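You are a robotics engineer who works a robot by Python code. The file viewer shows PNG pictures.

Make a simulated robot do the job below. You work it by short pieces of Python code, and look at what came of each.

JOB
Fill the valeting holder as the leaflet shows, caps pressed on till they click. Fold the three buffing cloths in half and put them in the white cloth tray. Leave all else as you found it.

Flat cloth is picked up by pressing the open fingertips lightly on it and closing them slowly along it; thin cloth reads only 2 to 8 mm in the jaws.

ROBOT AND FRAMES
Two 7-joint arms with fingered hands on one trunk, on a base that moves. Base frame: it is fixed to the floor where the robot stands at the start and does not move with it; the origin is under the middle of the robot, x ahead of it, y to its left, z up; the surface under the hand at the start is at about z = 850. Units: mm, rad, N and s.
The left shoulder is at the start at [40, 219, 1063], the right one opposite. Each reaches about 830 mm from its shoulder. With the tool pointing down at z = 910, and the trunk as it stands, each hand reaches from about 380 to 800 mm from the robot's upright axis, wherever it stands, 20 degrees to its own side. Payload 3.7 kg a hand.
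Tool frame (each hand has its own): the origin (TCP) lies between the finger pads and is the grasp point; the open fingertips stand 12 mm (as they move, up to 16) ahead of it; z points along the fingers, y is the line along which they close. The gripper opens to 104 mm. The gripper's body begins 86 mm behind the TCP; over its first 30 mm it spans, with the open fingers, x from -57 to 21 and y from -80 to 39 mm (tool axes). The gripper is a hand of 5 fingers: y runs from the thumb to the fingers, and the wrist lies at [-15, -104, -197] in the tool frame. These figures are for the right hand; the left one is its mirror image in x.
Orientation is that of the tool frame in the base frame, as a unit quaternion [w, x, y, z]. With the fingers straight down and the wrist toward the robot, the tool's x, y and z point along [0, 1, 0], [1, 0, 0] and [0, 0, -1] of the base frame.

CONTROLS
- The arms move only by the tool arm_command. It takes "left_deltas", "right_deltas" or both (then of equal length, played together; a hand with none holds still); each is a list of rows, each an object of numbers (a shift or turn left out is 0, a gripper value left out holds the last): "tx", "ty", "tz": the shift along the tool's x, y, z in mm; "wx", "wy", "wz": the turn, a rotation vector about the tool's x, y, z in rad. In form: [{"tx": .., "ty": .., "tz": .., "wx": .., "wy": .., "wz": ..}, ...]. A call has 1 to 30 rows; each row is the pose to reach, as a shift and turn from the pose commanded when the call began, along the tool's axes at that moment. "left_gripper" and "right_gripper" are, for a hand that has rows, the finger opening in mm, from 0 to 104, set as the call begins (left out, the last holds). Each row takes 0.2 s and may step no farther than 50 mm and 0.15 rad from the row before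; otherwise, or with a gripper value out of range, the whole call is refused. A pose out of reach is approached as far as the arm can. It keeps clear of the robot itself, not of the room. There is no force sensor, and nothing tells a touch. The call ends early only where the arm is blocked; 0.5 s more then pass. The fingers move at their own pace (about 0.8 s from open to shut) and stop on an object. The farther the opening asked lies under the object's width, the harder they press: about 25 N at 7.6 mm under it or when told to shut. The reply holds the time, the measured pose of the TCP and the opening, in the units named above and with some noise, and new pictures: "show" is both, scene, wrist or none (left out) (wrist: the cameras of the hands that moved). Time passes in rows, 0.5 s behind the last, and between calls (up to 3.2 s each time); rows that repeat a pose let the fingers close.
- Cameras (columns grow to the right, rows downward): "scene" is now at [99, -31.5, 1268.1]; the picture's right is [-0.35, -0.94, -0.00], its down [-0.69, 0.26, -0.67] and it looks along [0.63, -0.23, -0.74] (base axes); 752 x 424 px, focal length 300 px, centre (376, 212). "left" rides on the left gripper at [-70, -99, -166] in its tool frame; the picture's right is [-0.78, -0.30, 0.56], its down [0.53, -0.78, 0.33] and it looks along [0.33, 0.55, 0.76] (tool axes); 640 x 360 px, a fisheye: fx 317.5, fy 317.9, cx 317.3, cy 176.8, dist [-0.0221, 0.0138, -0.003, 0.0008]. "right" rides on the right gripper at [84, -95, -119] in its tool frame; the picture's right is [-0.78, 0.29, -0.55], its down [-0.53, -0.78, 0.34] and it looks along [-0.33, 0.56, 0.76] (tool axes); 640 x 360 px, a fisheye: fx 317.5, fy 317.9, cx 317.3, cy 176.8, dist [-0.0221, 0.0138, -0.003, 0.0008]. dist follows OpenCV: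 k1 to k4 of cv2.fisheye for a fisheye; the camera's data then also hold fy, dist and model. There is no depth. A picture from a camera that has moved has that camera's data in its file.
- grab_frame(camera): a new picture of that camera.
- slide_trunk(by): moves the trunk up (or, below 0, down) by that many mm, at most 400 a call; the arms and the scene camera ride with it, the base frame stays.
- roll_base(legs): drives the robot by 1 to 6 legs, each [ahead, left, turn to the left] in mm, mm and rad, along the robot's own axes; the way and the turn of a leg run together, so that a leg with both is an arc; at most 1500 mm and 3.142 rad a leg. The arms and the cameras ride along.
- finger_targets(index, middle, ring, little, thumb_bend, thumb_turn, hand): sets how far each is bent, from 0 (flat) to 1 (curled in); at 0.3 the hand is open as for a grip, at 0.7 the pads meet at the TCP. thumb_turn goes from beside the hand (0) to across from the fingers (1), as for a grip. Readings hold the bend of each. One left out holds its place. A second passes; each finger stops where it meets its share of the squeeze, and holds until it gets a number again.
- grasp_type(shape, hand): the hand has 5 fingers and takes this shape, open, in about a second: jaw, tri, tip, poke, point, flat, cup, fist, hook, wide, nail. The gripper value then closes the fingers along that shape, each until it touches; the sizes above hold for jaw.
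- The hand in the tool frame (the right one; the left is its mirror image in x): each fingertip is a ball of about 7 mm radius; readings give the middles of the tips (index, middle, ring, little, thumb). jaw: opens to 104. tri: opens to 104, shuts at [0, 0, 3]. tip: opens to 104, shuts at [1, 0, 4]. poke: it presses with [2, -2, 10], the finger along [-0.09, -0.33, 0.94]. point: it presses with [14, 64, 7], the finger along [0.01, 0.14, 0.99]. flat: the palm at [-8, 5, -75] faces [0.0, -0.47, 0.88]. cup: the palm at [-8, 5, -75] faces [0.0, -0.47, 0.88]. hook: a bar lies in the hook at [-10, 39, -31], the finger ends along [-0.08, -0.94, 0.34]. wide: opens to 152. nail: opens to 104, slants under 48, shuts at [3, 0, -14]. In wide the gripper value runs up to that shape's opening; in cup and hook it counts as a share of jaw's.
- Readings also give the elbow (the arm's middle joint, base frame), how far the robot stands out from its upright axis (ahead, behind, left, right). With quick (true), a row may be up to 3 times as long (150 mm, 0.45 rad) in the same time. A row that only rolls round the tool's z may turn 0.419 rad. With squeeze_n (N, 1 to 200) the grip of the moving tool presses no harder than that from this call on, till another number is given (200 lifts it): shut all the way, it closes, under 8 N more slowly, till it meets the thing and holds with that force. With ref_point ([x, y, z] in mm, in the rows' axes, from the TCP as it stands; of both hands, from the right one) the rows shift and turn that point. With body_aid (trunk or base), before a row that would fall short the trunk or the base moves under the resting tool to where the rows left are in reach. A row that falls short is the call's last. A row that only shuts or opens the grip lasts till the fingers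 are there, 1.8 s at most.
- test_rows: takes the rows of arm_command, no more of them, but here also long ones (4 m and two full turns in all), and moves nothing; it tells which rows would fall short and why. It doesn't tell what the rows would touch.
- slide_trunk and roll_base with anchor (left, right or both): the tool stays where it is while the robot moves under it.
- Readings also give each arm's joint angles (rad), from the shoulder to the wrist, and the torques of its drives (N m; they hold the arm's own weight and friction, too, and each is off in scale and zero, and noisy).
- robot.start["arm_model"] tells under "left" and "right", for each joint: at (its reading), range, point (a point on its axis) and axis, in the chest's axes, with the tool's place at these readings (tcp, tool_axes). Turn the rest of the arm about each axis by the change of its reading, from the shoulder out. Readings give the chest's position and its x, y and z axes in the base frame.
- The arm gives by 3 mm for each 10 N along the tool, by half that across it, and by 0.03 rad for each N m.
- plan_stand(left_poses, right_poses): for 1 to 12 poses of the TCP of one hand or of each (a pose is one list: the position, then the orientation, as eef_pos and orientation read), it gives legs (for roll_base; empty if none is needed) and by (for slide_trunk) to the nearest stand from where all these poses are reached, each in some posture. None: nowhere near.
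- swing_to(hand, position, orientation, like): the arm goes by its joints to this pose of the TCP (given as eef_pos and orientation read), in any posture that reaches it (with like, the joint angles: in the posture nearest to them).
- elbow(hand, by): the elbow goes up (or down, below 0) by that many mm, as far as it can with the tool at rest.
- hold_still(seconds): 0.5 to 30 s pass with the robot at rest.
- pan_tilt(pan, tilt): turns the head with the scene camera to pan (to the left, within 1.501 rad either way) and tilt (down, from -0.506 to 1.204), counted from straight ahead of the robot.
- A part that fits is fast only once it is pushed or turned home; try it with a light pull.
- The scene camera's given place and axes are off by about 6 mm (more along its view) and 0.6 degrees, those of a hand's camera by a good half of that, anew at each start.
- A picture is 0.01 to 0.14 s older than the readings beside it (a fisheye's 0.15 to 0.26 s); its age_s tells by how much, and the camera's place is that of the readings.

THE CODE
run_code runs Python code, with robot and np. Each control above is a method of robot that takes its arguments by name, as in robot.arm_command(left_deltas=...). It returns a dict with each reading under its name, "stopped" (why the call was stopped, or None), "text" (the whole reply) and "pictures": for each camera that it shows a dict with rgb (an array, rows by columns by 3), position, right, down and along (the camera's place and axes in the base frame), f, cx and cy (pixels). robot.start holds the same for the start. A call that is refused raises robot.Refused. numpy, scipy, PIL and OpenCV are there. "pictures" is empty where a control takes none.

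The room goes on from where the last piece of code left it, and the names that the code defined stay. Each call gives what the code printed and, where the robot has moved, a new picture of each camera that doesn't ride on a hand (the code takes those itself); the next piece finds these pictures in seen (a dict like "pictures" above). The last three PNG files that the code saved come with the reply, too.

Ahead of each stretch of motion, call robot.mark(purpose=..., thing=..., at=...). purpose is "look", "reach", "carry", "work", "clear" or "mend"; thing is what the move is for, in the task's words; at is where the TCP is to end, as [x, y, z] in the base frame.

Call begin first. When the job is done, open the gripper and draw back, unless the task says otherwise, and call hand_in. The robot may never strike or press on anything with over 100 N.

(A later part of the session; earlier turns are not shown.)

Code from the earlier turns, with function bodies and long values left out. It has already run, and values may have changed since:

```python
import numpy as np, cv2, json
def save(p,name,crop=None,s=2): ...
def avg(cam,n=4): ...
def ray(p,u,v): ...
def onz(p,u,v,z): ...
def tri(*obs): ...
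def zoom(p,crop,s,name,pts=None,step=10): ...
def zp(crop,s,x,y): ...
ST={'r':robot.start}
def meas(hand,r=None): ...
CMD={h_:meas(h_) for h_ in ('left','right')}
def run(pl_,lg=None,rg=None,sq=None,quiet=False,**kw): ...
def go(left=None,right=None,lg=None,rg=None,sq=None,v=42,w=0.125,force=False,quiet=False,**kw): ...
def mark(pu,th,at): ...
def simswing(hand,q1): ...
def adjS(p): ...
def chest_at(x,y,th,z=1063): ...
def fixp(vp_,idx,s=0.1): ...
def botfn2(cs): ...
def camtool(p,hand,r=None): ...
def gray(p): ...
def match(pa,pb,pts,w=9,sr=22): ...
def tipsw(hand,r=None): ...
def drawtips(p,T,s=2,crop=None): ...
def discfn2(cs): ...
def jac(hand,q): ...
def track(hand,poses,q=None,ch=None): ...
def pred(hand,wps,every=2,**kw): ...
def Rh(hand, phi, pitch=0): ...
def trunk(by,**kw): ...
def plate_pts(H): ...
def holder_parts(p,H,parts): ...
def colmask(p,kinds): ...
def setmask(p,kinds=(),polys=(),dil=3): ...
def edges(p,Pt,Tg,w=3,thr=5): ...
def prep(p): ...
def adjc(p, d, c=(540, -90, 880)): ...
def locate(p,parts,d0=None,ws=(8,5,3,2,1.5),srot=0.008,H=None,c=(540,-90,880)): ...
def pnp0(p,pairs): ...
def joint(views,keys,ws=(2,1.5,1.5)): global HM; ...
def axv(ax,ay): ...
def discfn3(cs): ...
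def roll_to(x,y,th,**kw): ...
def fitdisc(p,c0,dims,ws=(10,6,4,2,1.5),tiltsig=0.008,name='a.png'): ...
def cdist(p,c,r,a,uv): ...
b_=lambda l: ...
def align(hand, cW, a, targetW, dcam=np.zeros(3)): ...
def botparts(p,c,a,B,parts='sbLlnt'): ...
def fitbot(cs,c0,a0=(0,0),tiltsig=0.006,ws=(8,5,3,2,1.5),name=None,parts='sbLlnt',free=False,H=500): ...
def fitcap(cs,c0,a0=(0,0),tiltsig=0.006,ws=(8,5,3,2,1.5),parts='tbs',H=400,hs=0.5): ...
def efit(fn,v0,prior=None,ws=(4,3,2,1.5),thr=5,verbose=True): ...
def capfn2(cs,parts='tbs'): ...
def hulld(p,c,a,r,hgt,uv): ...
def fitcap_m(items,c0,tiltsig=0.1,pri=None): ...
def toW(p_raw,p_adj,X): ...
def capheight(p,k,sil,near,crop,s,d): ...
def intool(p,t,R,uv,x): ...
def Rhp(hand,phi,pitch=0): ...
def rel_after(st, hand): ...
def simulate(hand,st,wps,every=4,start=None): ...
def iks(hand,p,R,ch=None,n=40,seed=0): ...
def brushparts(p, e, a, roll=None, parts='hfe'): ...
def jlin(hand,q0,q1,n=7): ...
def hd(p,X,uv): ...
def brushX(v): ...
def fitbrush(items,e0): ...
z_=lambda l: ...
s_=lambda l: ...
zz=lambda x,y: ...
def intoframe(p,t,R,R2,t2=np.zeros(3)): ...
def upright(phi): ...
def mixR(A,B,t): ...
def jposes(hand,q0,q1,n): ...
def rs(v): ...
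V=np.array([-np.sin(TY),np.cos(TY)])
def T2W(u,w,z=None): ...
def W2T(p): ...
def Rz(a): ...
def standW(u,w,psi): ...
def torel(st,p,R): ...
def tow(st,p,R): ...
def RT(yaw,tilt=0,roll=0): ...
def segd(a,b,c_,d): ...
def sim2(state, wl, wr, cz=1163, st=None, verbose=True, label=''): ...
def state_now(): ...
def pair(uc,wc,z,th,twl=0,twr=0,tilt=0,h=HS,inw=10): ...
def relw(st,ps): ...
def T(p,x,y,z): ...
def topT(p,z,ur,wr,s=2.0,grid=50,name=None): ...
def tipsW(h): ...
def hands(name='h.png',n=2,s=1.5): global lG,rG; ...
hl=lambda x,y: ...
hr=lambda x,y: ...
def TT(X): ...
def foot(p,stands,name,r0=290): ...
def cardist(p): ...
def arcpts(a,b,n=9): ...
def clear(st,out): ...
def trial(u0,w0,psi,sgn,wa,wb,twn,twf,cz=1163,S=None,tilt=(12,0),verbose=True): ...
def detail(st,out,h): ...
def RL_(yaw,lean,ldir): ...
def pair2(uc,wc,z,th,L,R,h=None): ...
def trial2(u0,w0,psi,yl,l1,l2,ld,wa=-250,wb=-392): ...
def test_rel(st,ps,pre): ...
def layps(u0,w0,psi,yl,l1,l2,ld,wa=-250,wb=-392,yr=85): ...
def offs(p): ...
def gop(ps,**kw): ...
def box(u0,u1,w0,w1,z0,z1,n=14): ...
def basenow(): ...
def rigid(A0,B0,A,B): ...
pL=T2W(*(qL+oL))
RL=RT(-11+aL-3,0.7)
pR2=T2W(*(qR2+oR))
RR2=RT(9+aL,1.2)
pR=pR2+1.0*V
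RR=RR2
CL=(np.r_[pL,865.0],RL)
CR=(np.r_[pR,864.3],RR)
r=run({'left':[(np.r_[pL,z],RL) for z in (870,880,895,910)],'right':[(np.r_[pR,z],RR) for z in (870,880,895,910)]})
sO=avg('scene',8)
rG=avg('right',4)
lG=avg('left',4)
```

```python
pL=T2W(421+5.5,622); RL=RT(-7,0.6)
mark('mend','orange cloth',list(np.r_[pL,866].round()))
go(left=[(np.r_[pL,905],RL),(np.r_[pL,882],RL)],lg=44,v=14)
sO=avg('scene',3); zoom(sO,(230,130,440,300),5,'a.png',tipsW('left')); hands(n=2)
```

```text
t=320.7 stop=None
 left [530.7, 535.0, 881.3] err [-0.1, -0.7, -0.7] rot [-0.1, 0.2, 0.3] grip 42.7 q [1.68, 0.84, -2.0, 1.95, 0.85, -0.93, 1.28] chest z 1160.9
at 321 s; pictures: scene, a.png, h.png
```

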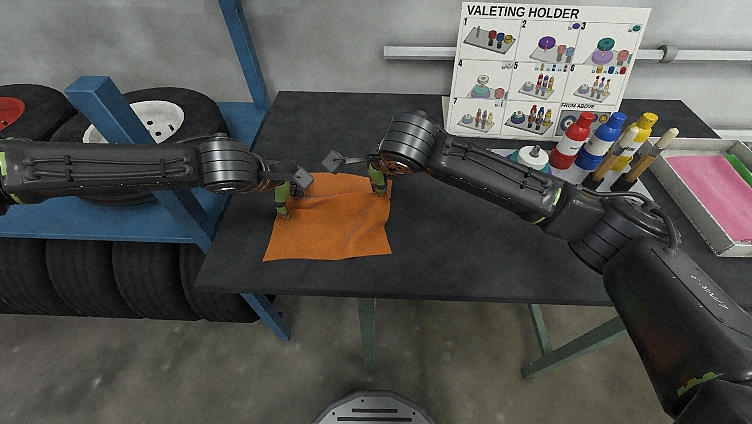

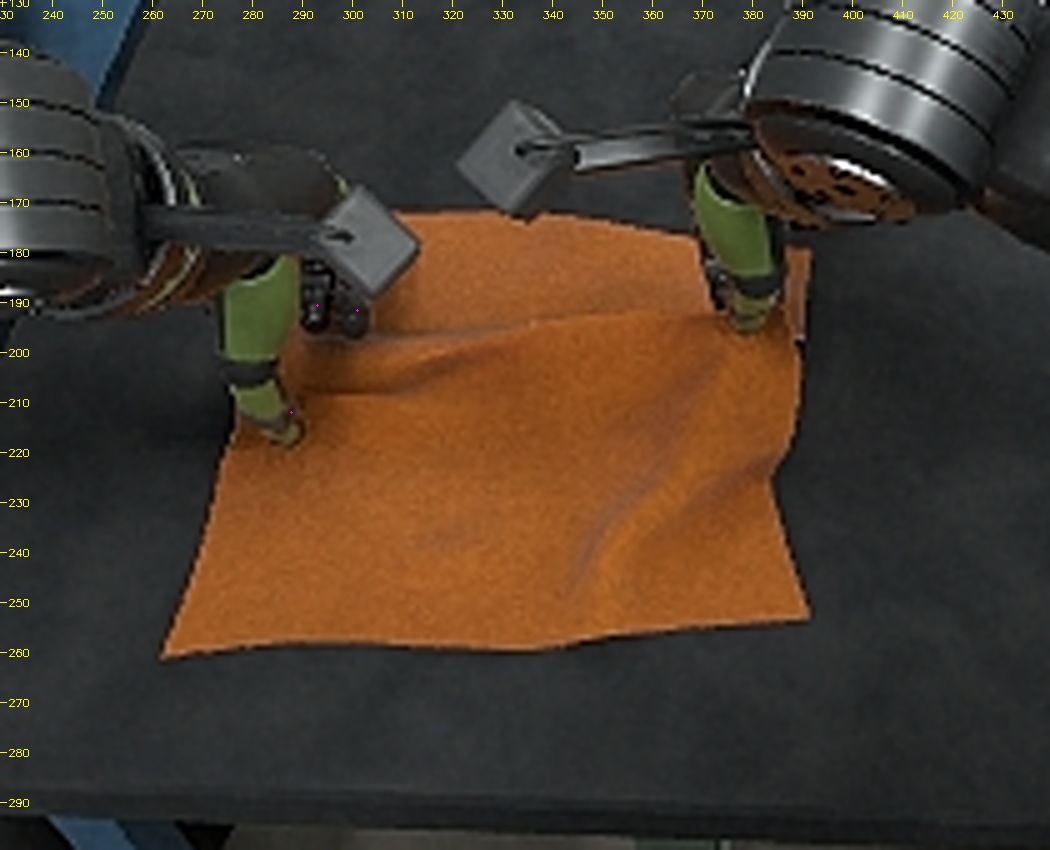

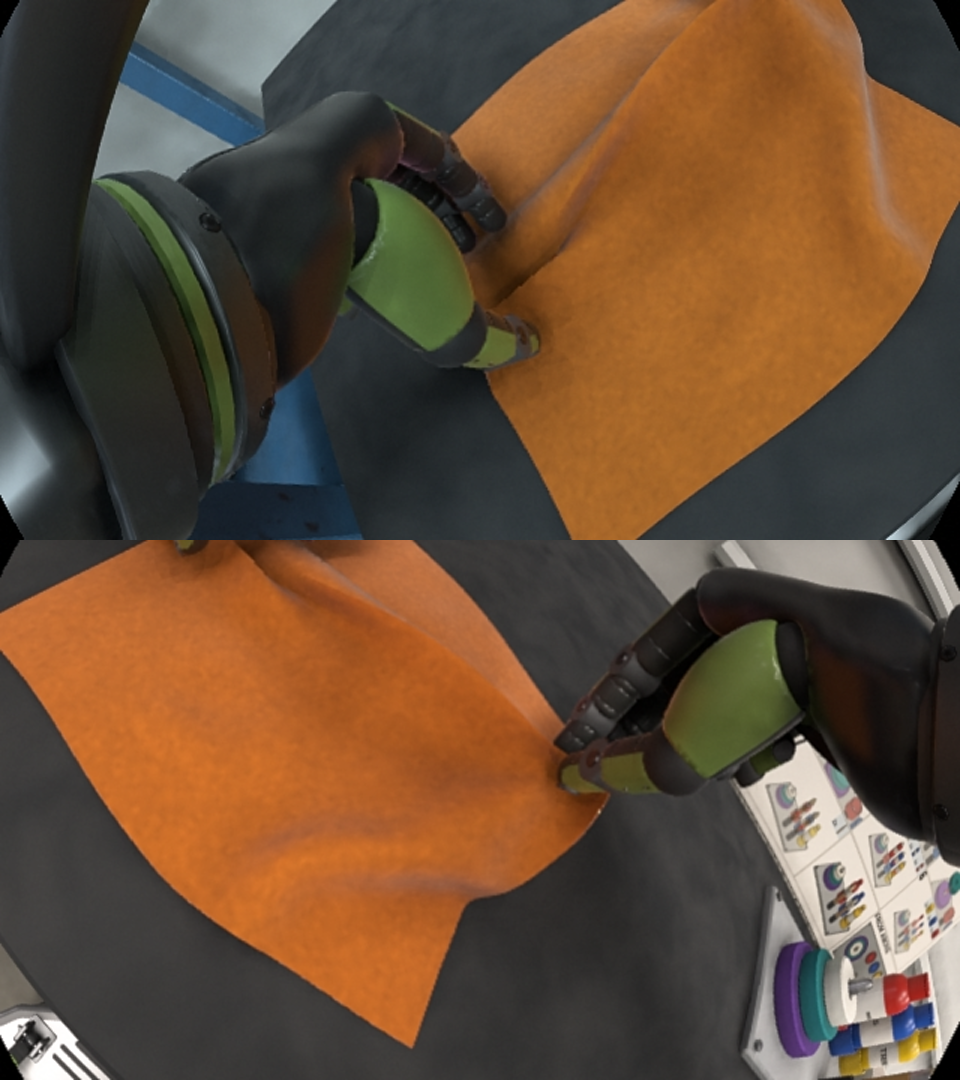

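```python
r=run({'left':[(np.r_[pL,z],RL) for z in (873,868,865.3)]})
CL=CMD['left']
r=run({'left':[CL]*8},lg=0,sq=7); print(r['left_fingertips']); save(avg('left',1),'l1.png')
r=run({'left':[CL]*3},lg=0,sq=22); print(r['left_fingertips']); save(avg('left',1),'l2.png')
sO=avg('scene',2); zoom(sO,(230,130,440,300),5,'a.png')
```

```text
t=321.5 stop=None
 left [530.8, 535.6, 867.3] err [-0.0, -0.1, 2.0] rot [-0.2, 0.1, 0.5] grip 43.0 q [1.65, 0.84, -2.0, 1.93, 0.8, -0.92, 1.3] chest z 1160.9
t=323.6 stop=None
 left [530.3, 535.5, 867.5] err [-0.5, -0.2, 2.2] rot [-0.4, 0.2, -0.1] grip 8.5 q [1.65, 0.84, -2.0, 1.94, 0.8, -0.91, 1.3] chest z 1160.9
[[-8.2, 20.0, 3.7], [8.0, 9.6, 3.8], [24.8, -6.8, -55.4], [37.3, -8.8, -61.8], [0.2, -9.7, 2.7]]
t=324.8 stop=None
 left [530.5, 535.7, 866.8] err [-0.3, -0.0, 1.5] rot [-0.3, 0.1, 0.1] grip 4.7 q [1.64, 0.84, -2.0, 1.93, 0.8, -0.91, 1.3] chest z 1160.9
[[-6.7, 13.0, 2.1], [7.7, 10.1, 4.9], [25.4, -6.6, -60.2], [36.1, -6.4, -65.6], [0.8, -4.1, 2.9]]
at 325 s; pictures: scene, l1.png, l2.png, a.png
```

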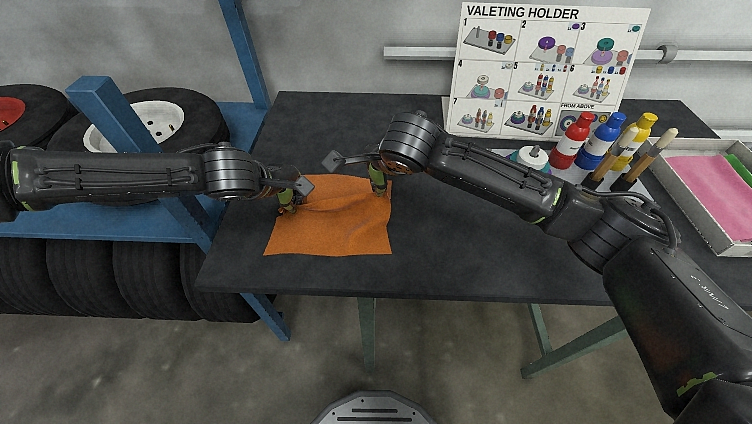

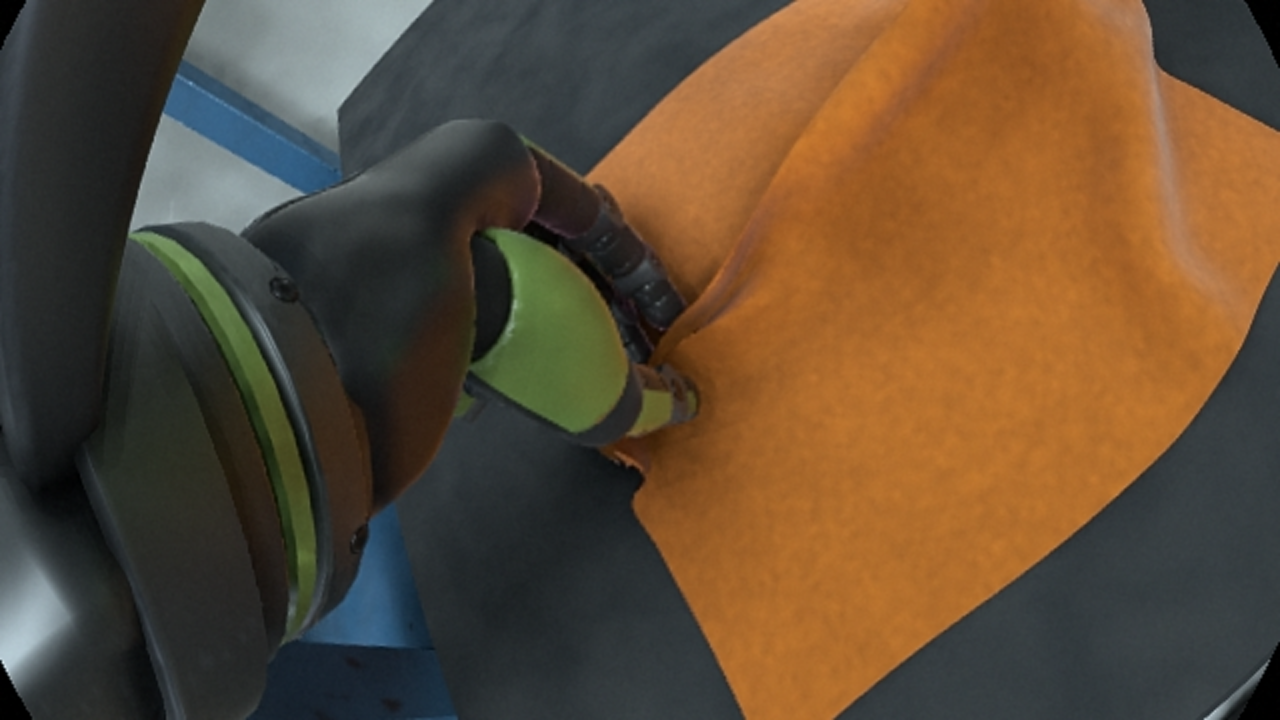

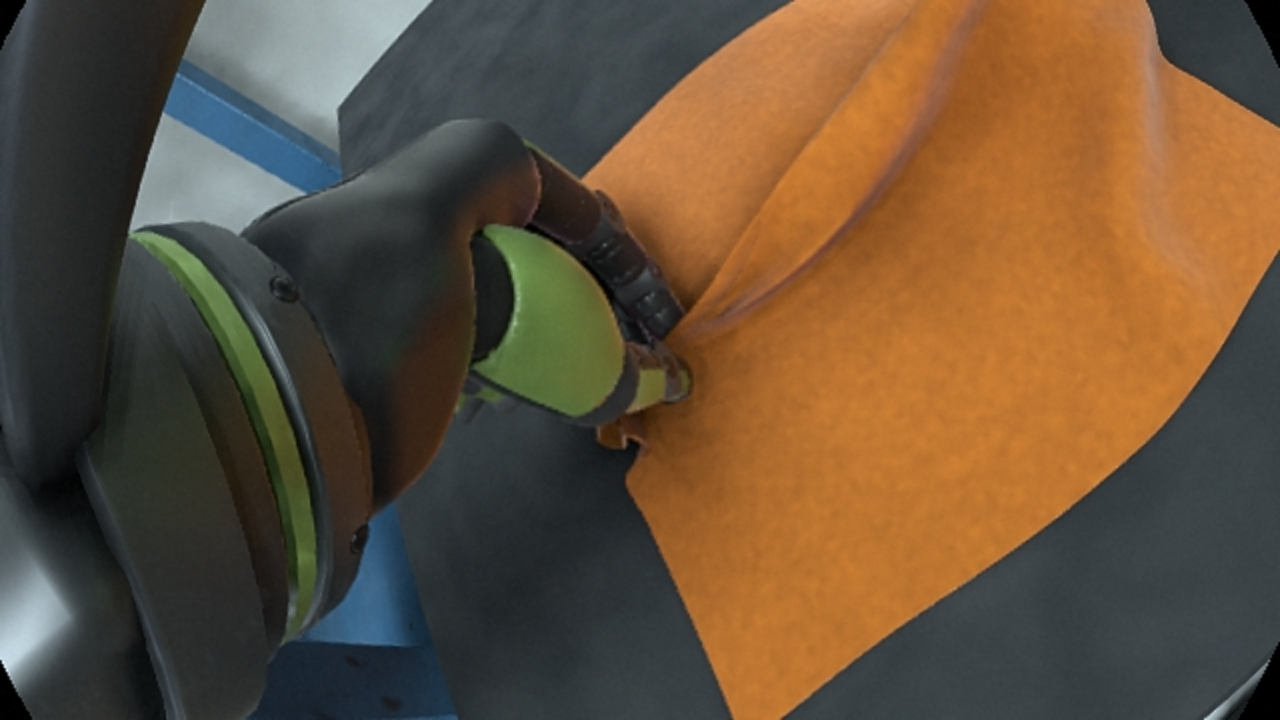

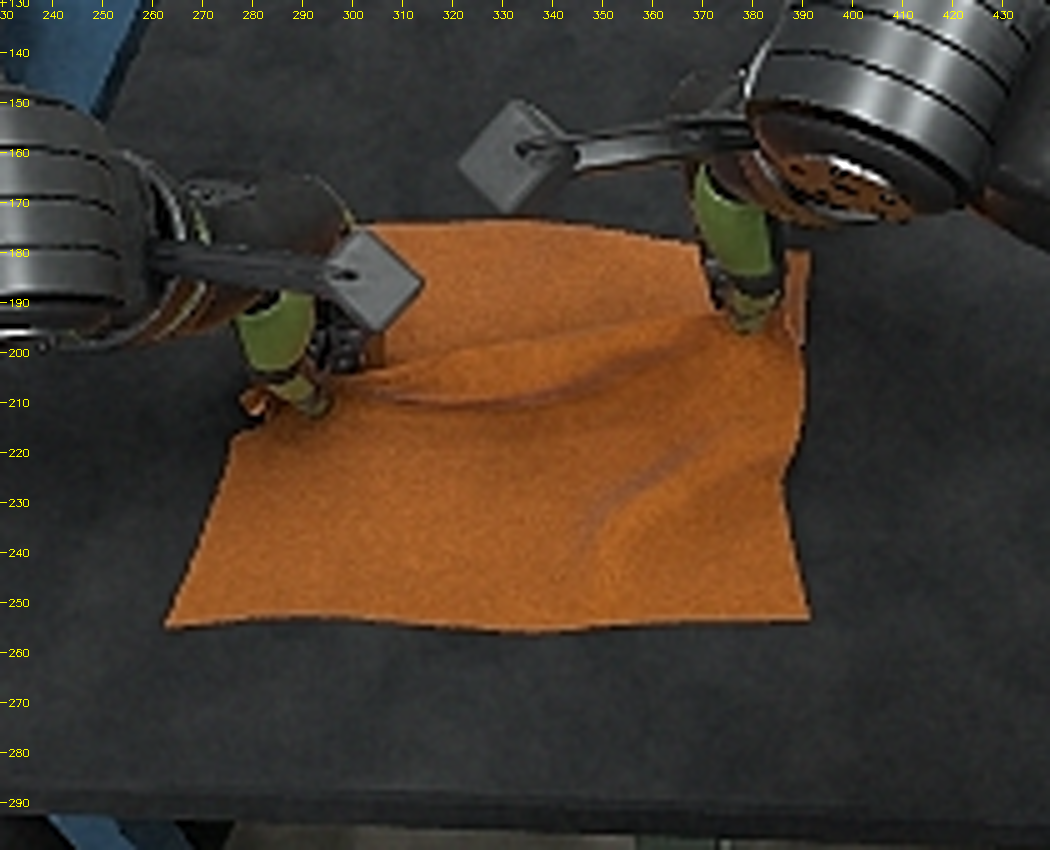

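```python
pL2=pL+5*V
r=run({'left':[(np.r_[pL+k*V,z],RL) for k,z in ((0,870),(1,880),(3,895),(5,910))]})
print(r['left_fingertips'],r['right_fingertips']); hands(n=2)
sO=avg('scene',3); zoom(sO,(230,130,440,300),5,'a.png'); topT(sO,857,(240,600),(380,720),2.5,50,'b.png'); print(TT(meas('left')[0]),TT(meas('right')[0]))
```

```text
t=326.1 stop=None
 left [530.8, 540.9, 909.7] err [-0.9, 0.3, -0.3] rot [-0.3, 0.1, -0.1] grip 3.3 q [1.76, 0.87, -1.99, 1.98, 0.93, -0.94, 1.22] chest z 1159.8
[[-8.0, 13.6, 2.4], [6.1, 9.9, 4.3], [25.0, -3.6, -65.7], [36.8, -6.3, -69.1], [-2.3, -3.1, 2.9]] [[4.4, 5.5, 4.0], [-12.3, 2.0, 1.8], [-25.3, -5.6, -66.1], [-37.4, -5.4, -69.9], [-0.3, -7.9, 2.0]]
[425.5 627.1 909.7] [436.8 450.7 910.1]
at 327 s; pictures: scene, h.png, a.png, b.png
```

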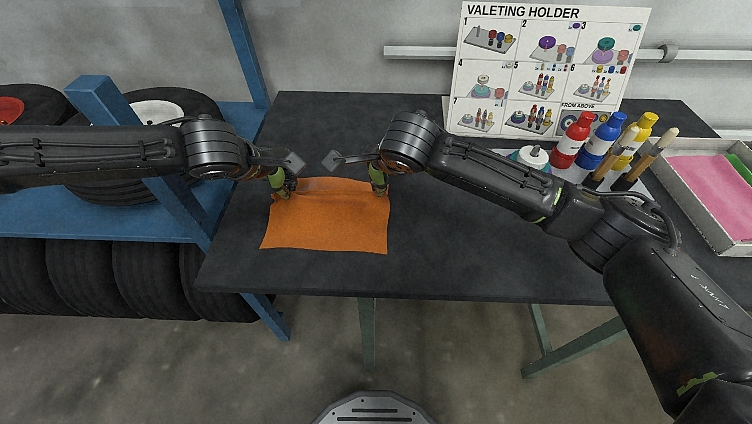

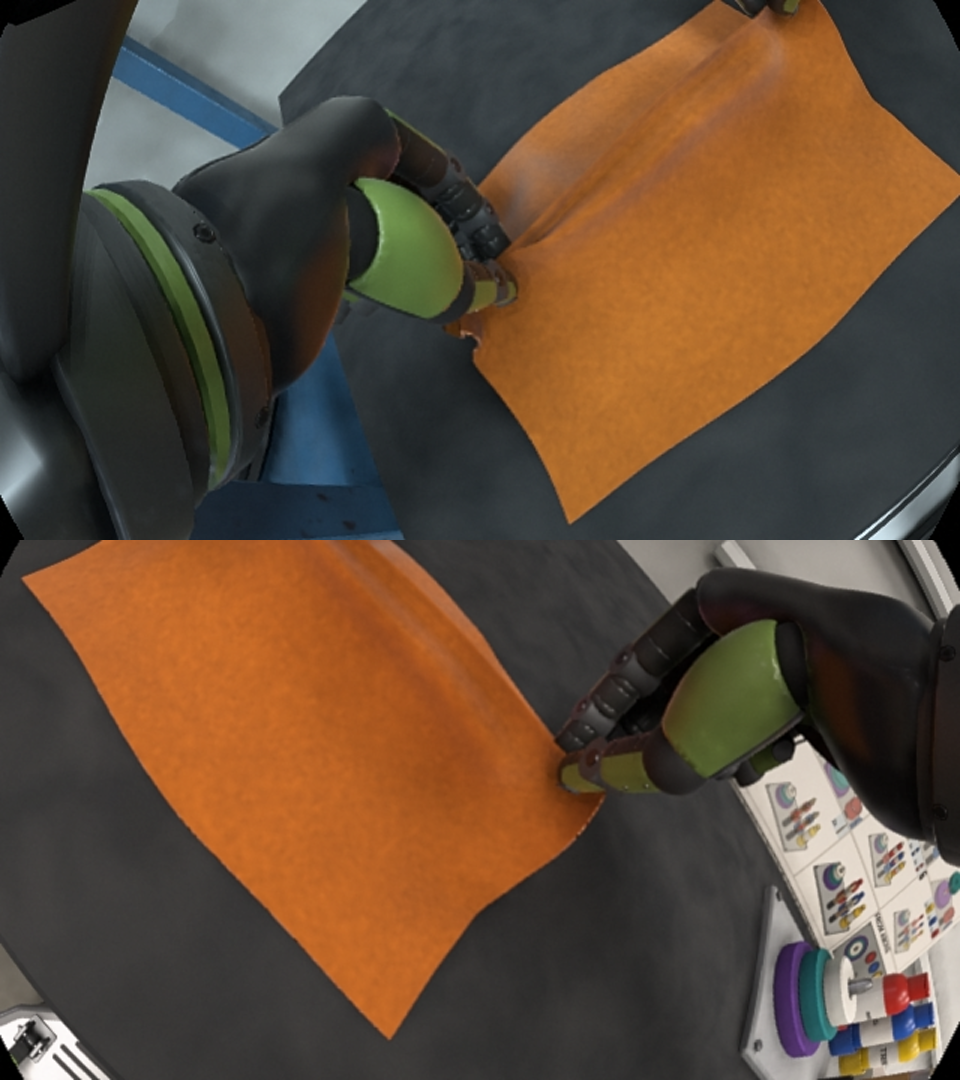

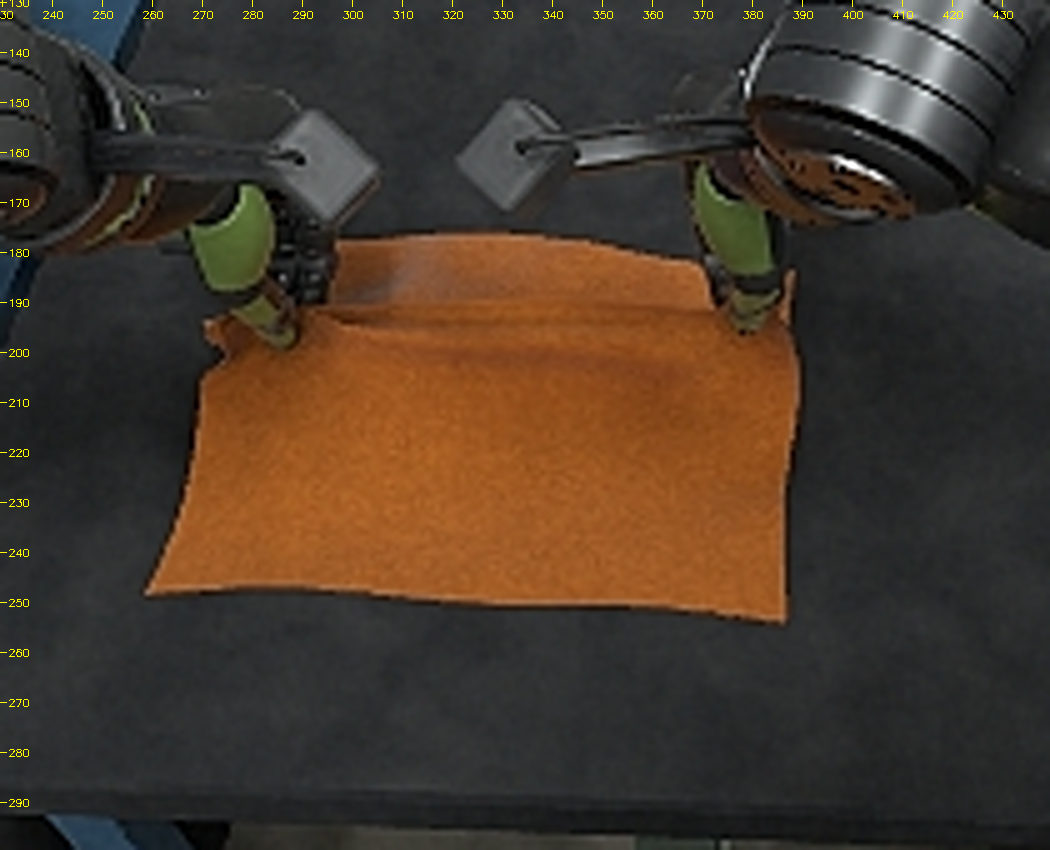

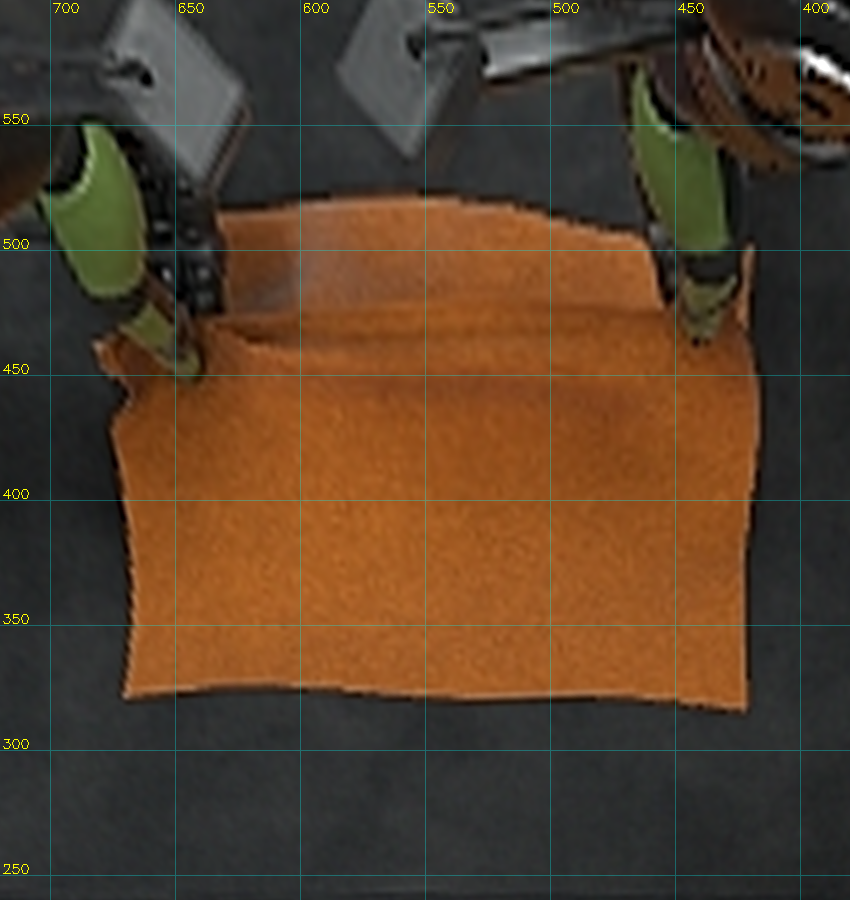

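```python
mark('mend','orange cloth',list(T2W(478,458,866).round()))
uR=W2T(pR); print(uR)
Rr=RT(14,1.0)
run({'right':[(T2W(uR[0]-d,uR[1]+k,z),mixR(RR,Rr,f)) for d,k,z,f in ((6,0,902,.3),(15,1,892,.6),(22,2,884,1))],'left':[(np.r_[pL2,z],RL) for z in (905,899,895)]})
run({'right':[CMD['right']]*2+[(T2W(uR[0]-22,uR[1]+2,893),Rr),(T2W(uR[0]-5,uR[1]+3,905),Rr),(T2W(uR[0]+28,uR[1]+6,900),Rr)]},rg=22)
sO=avg('scene',3); zoom(sO,(230,130,440,300),5,'a.png',tipsW('right')); topT(sO,857,(240,600),(380,720),2.5,50,'b.png'); hands(n=2)
```

```text
[436.97 450.71]
t=328.3 stop=None
 right [488.5, 372.0, 884.3] err [-0.7, 0.8, 0.3] rot [0.2, -0.0, 0.1] grip 1.3 q [1.08, 0.34, -1.26, 1.82, 0.55, -1.49, 1.1]
 left [531.9, 540.8, 894.0] err [0.2, 0.2, -1.0] rot [-0.3, 0.1, -0.1] grip 3.3 q [1.72, 0.86, -2.0, 1.96, 0.88, -0.92, 1.25] chest z 1162.8
t=331.0 stop=None
 right [539.2, 367.2, 899.3] err [0.1, 1.0, -0.7] rot [-0.0, 0.0, 0.1] grip 21.7 q [1.14, 0.28, -1.22, 1.62, 0.6, -1.42, 0.98] chest z 1162.7
at 332 s; pictures: scene, a.png, b.png, h.png
```

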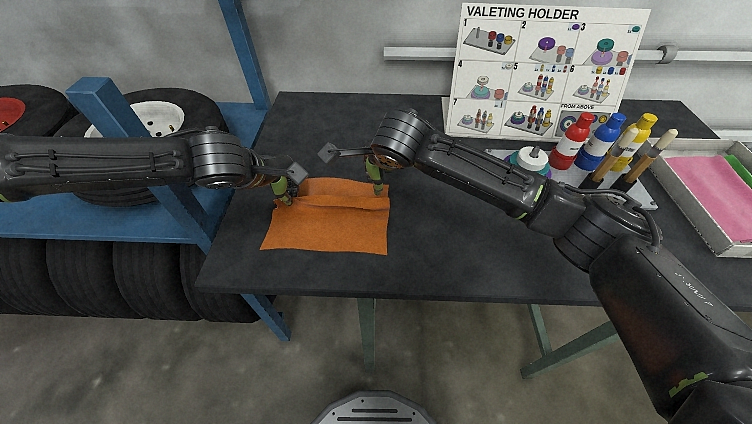

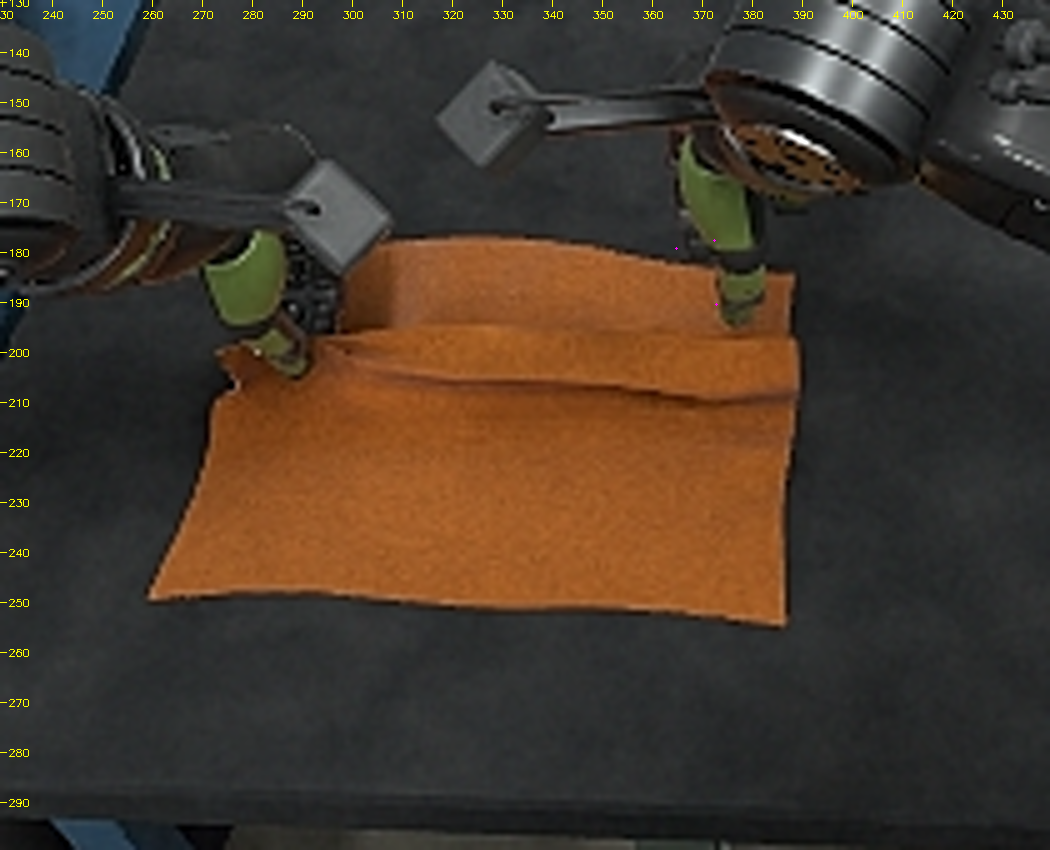

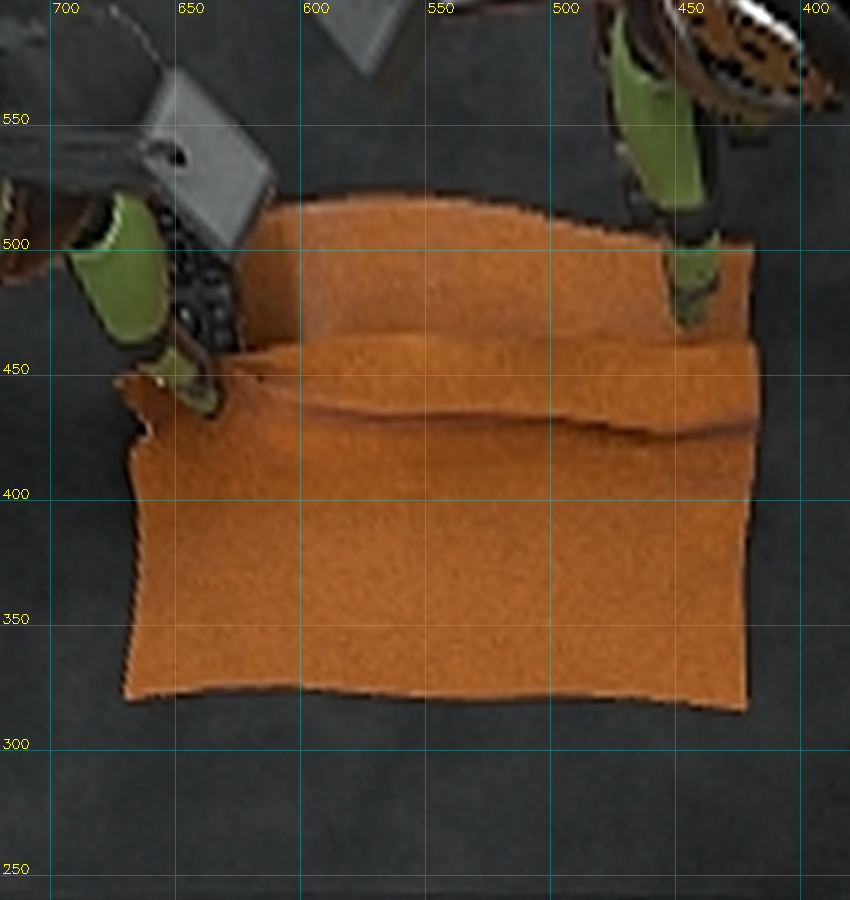

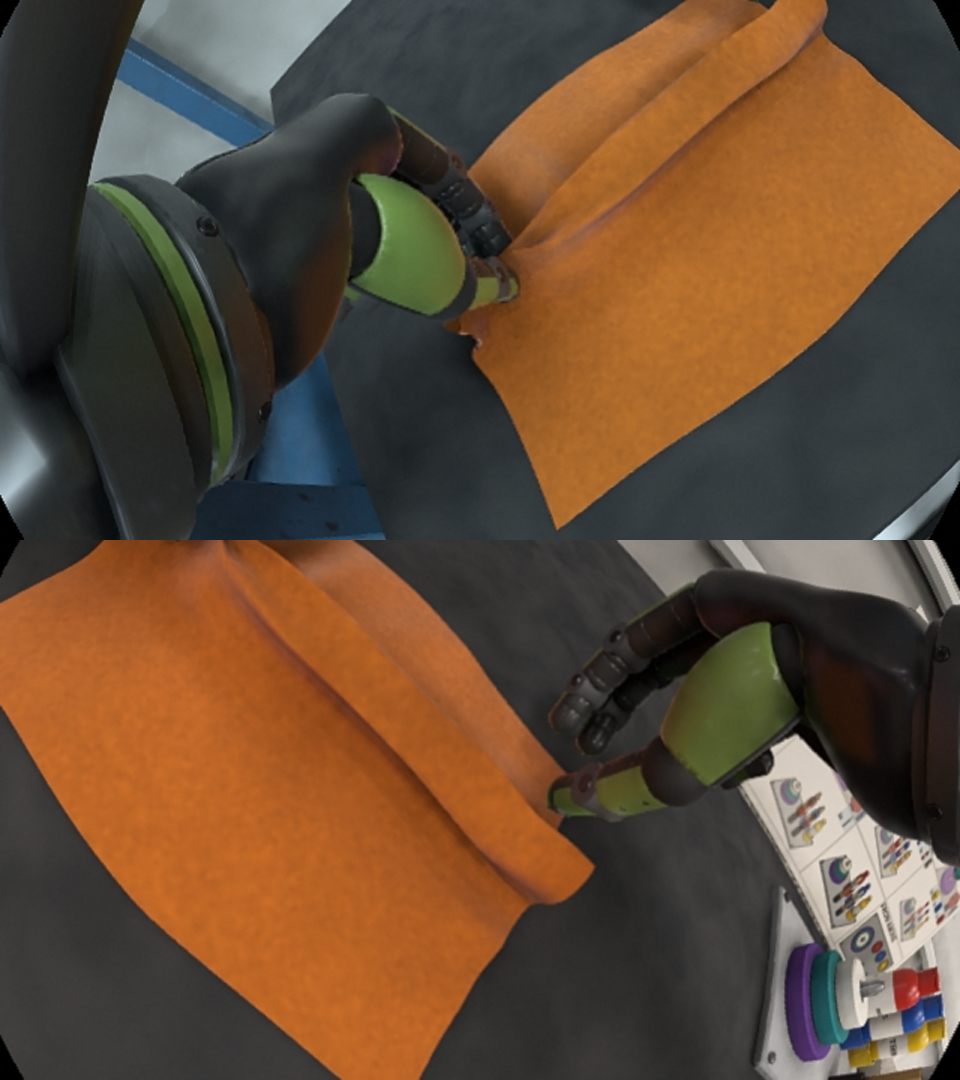

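```python
sO=avg('scene',6); rG=avg('right',4); lG=avg('left',3)
cs=(230,130,440,300)
X,e=tri((rG,*hr(595,868)),(sO,*zp(cs,5,797,340))); print('crest',TT(X),e)
X,e=tri((rG,*hr(595,868)),(lG,*hl(828,12))); print('crest',TT(X),e)
# edge profile from the right camera, on the plane of the right edge (told w of about 427)
def onw(p,uv,w):
    d=ray(p,*uv); o=p['position']; t=(w-o[:2]@V)/(d[:2]@V); return TT(o+t*d)
print('FR',TT(onz(rG,*hr(425,1070),853)),TT(onz(rG,*hr(490,965),853)))
for w_ in (424,430):
    print(w_,[onw(rG,hr(*q),w_)[[0,2]].round().tolist() for q in ((425,1070),(460,1005),(490,965),(510,930),(527,907),(545,905),(565,900),(582,885),(595,868),(575,845),(560,828))])
zoom(rG,(290,140,420,290),7,'a.png'); zoom(sO,(360,175,400,230),14,'b.png'); print(TT(meas('right')[0]),ST['r']['right_fingertips'])
```

```text
crest [442.2 418.3 880.2] [0.2, 0.2]
crest [398.8 448.4 920. ] [2.2, 2.2]
FR [340.7 427.9 853. ] [390.4 426.6 853. ]
424 [[342.0, 845.0], [373.0, 843.0], [393.0, 848.0], [412.0, 849.0], [424.0, 852.0], [421.0, 866.0], [420.0, 878.0], [426.0, 885.0], [434.0, 888.0], [457.0, 866.0], [480.0, 845.0]]
430 [[340.0, 857.0], [369.0, 855.0], [387.0, 860.0], [404.0, 860.0], [416.0, 864.0], [413.0, 876.0], [412.0, 887.0], [418.0, 894.0], [425.0, 897.0], [447.0, 877.0], [468.0, 857.0]]
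[464.9 457.7 899.3] [[9.6, 17.6, 3.8], [-7.4, 18.9, 3.8], [-25.5, -7.6, -55.7], [-35.5, -8.4, -62.0], [-0.3, -19.2, 2.2]]
at 335 s; pictures: a.png, b.png
```

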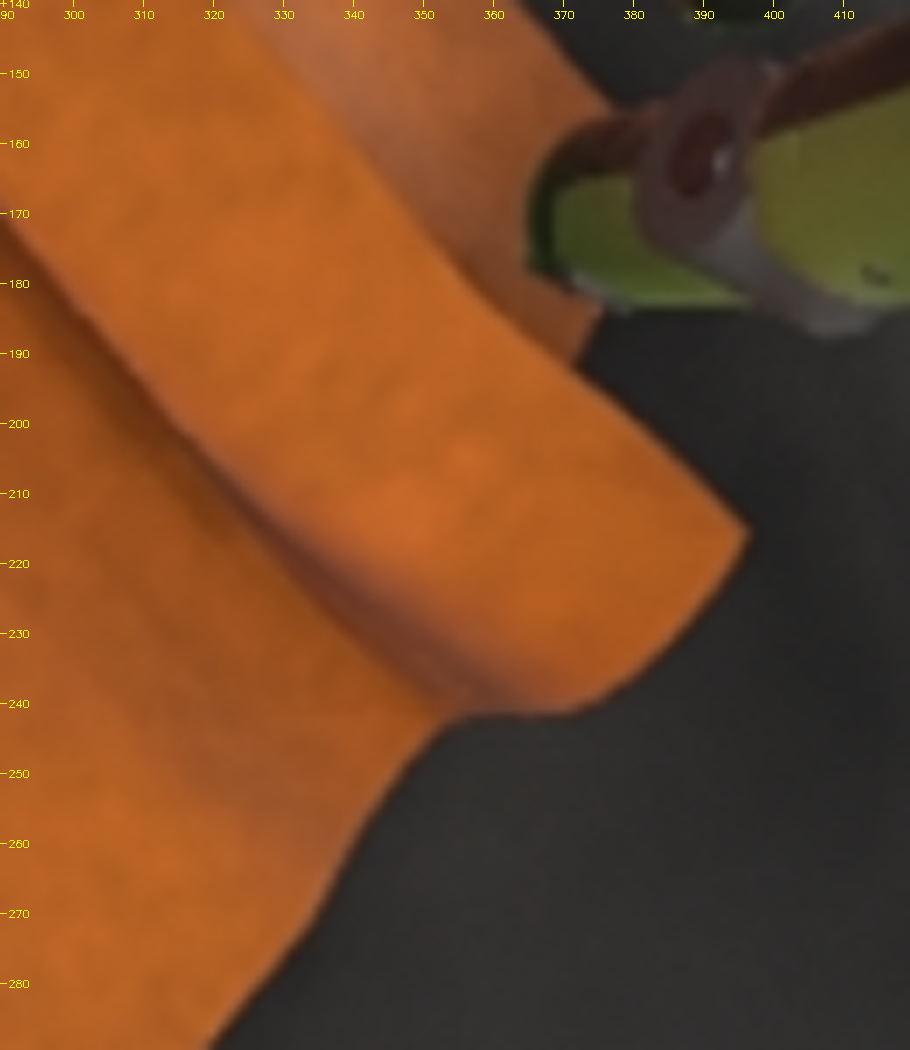

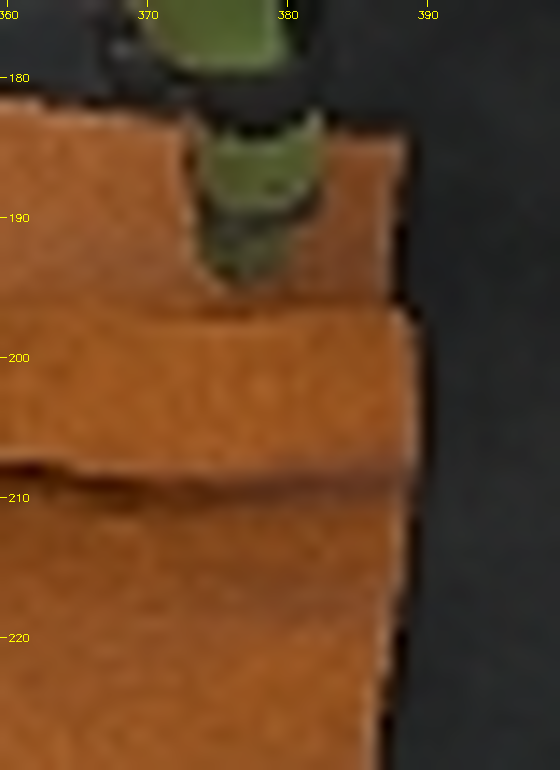

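```python
RR=RT(10,20); pR=T2W(431,458)
mark('mend','orange cloth',list(np.r_[pR,881].round()))
go(right=[(T2W(450,458,916),RT(12,10)),(T2W(428,458,908),RR),(np.r_[pR,881],RR)],rg=46,v=16)
hands('h1.png',n=1,s=1.3)
r=run({'right':[CMD['right']]*5},rg=0,sq=7); print(r['right_fingertips'])
r=run({'right':[CMD['right']]*2},rg=0,sq=22); print(r['right_fingertips'])
hands(n=1); sO=avg('scene',2); zoom(sO,(230,130,440,300),5,'a.png')
```

```text
t=337.1 stop=None
 right [505.3, 374.6, 880.5] err [-0.6, 1.0, -0.5] rot [-0.2, 0.1, 0.2] grip 44.4 q [0.99, 0.36, -1.38, 1.91, 0.09, -1.43, 1.3] chest z 1162.1
t=340.1 stop=None
 right [506.5, 374.6, 880.8] err [0.6, 1.0, -0.2] rot [-0.1, 0.2, 0.2] grip 0.0 q [1.0, 0.36, -1.38, 1.9, 0.1, -1.43, 1.3] chest z 1162.1
[[8.4, -0.4, 2.9], [-9.0, 1.4, 5.0], [-24.4, -6.6, -64.7], [-35.1, -6.8, -69.2], [-0.2, -11.9, 4.6]]
t=341.0 stop=None
 right [506.4, 374.6, 880.9] err [0.5, 1.0, -0.1] rot [-0.1, 0.2, 0.2] grip 0.0 q [1.0, 0.36, -1.38, 1.9, 0.1, -1.43, 1.3] chest z 1162.1
[[8.4, -0.4, 2.9], [-8.5, 1.5, 4.4], [-24.6, -3.7, -65.1], [-36.8, -5.4, -70.3], [-0.3, -10.8, 4.0]]
at 342 s; pictures: scene, h1.png, h.png, a.png
```

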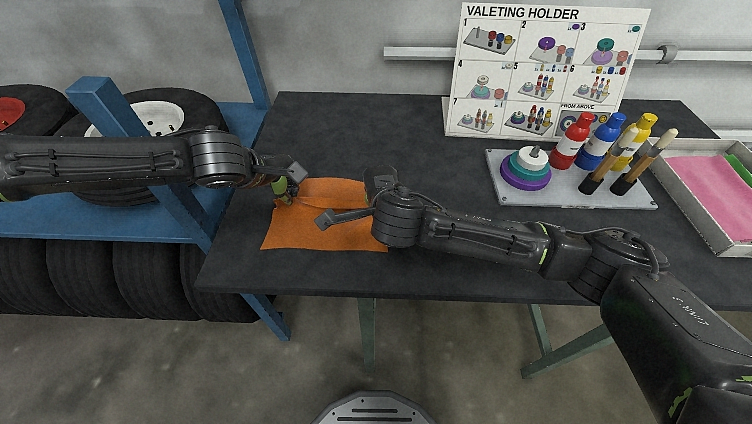

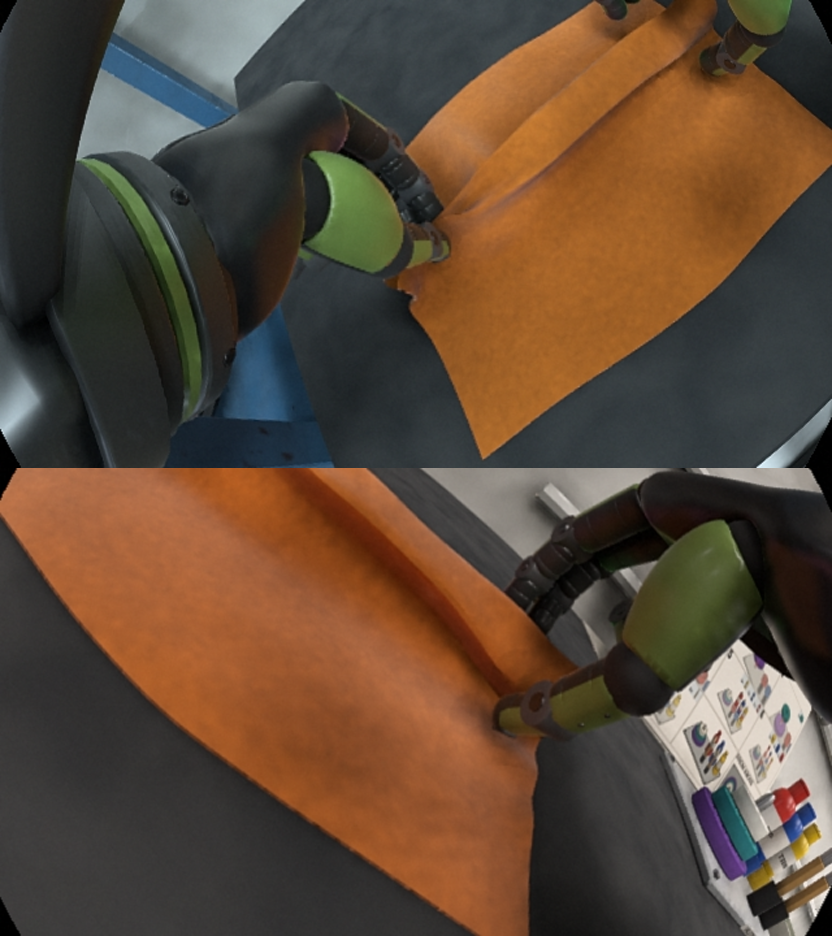

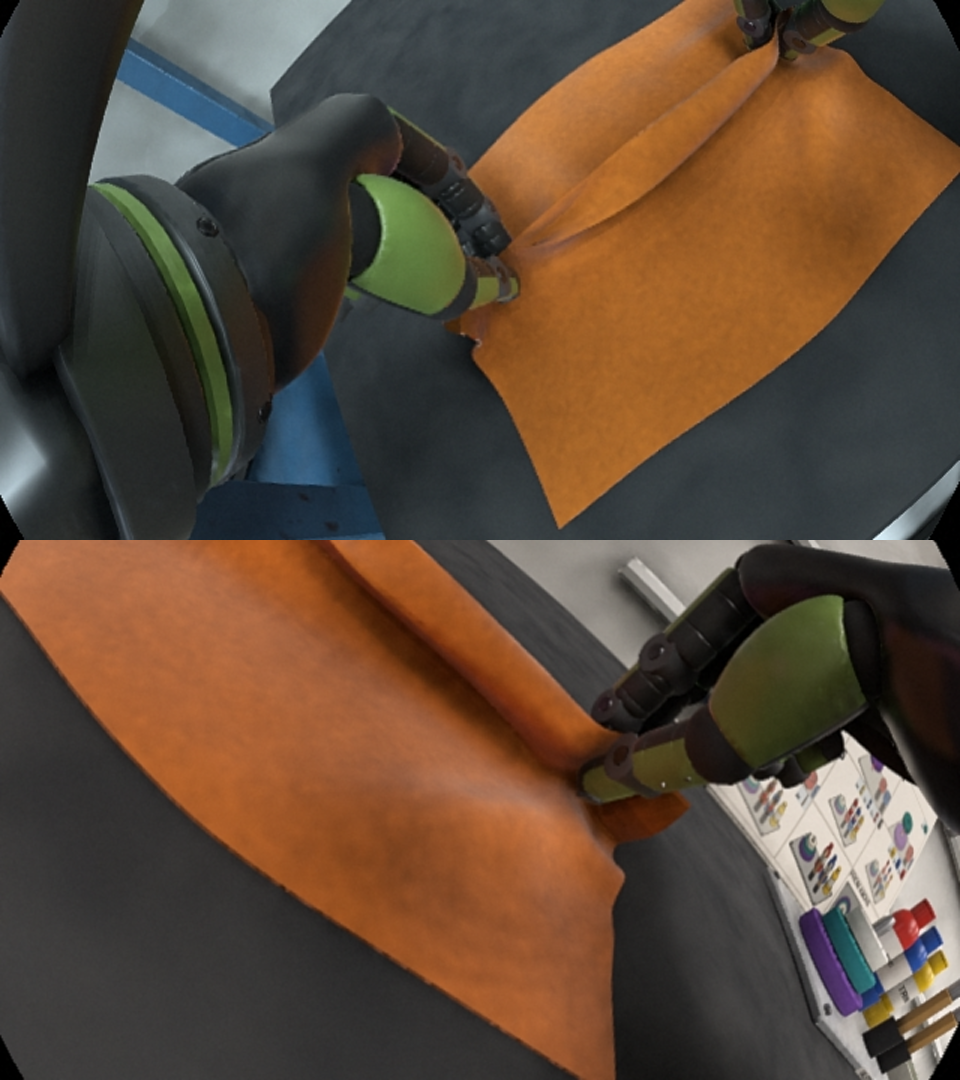

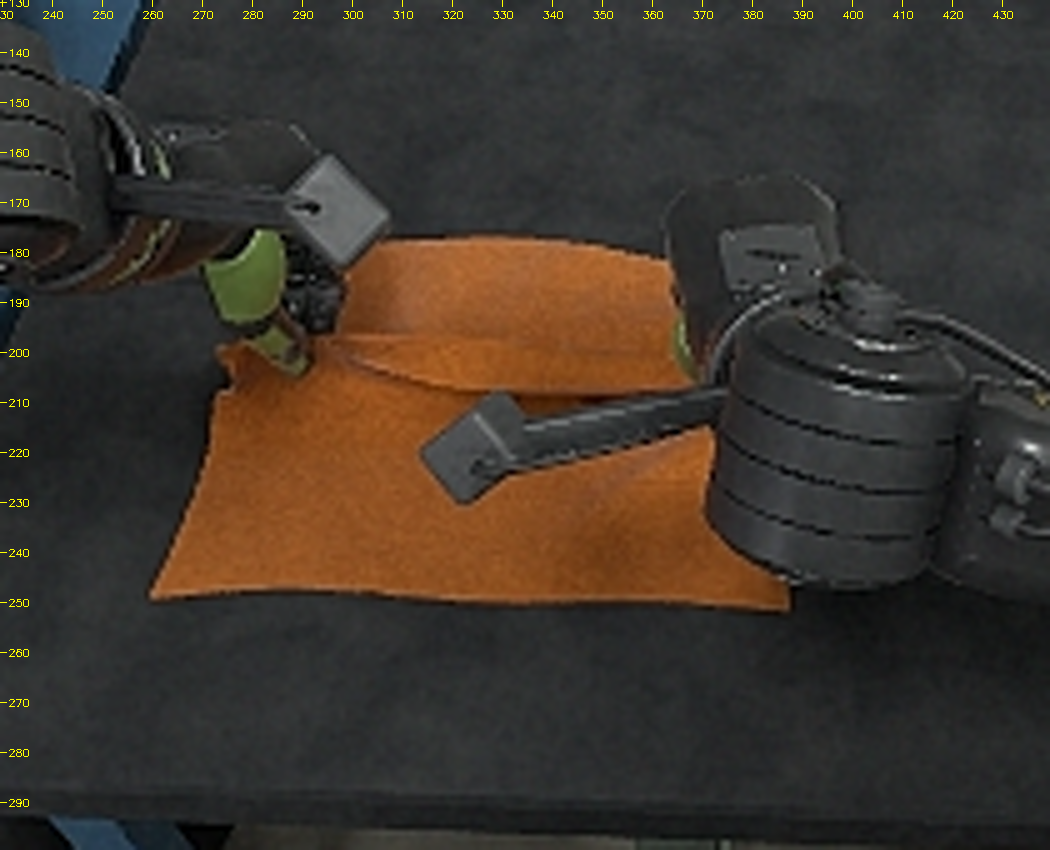

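```python
mark('work','orange cloth',list(np.r_[pR,1062].round()))
RL=RT(-11,8); RR=RT(13,12)
go(left=[(np.r_[pL2,918],RL)],right=[(np.r_[pR-1*V,918],RR)],v=12,w=0.05)
r=ST['r']; print(r['left_fingertips'],r['right_fingertips']); hands(n=2)
sO=avg('scene',3); zoom(sO,(230,130,440,300),5,'a.png'); topT(sO,857,(240,600),(380,720),2.5,50,'b.png'); print(TT(meas('left')[0]),TT(meas('right')[0]))
```

```text
t=343.8 stop=None
 left [532.2, 540.4, 917.3] err [0.5, -0.2, -0.7] rot [-0.2, 0.0, 0.1] grip 3.3 q [1.72, 0.95, -1.97, 2.05, 0.74, -0.88, 1.27]
 right [505.7, 372.8, 918.0] err [-0.1, 0.2, 0.0] rot [-0.1, -0.3, 0.2] grip 0.0 q [1.09, 0.35, -1.27, 1.9, 0.37, -1.48, 1.16] chest z 1162.1
[[-8.0, 13.6, 2.4], [6.1, 9.9, 4.3], [25.0, -3.6, -65.7], [36.8, -6.3, -69.1], [-2.3, -3.1, 2.9]] [[9.4, -0.3, 2.6], [-8.5, 1.5, 4.4], [-24.6, -3.7, -65.1], [-36.8, -5.4, -70.3], [-0.3, -10.8, 4.0]]
[427.  626.9 917.3] [430.9 457.2 918. ]
at 345 s; pictures: scene, h.png, a.png, b.png
```

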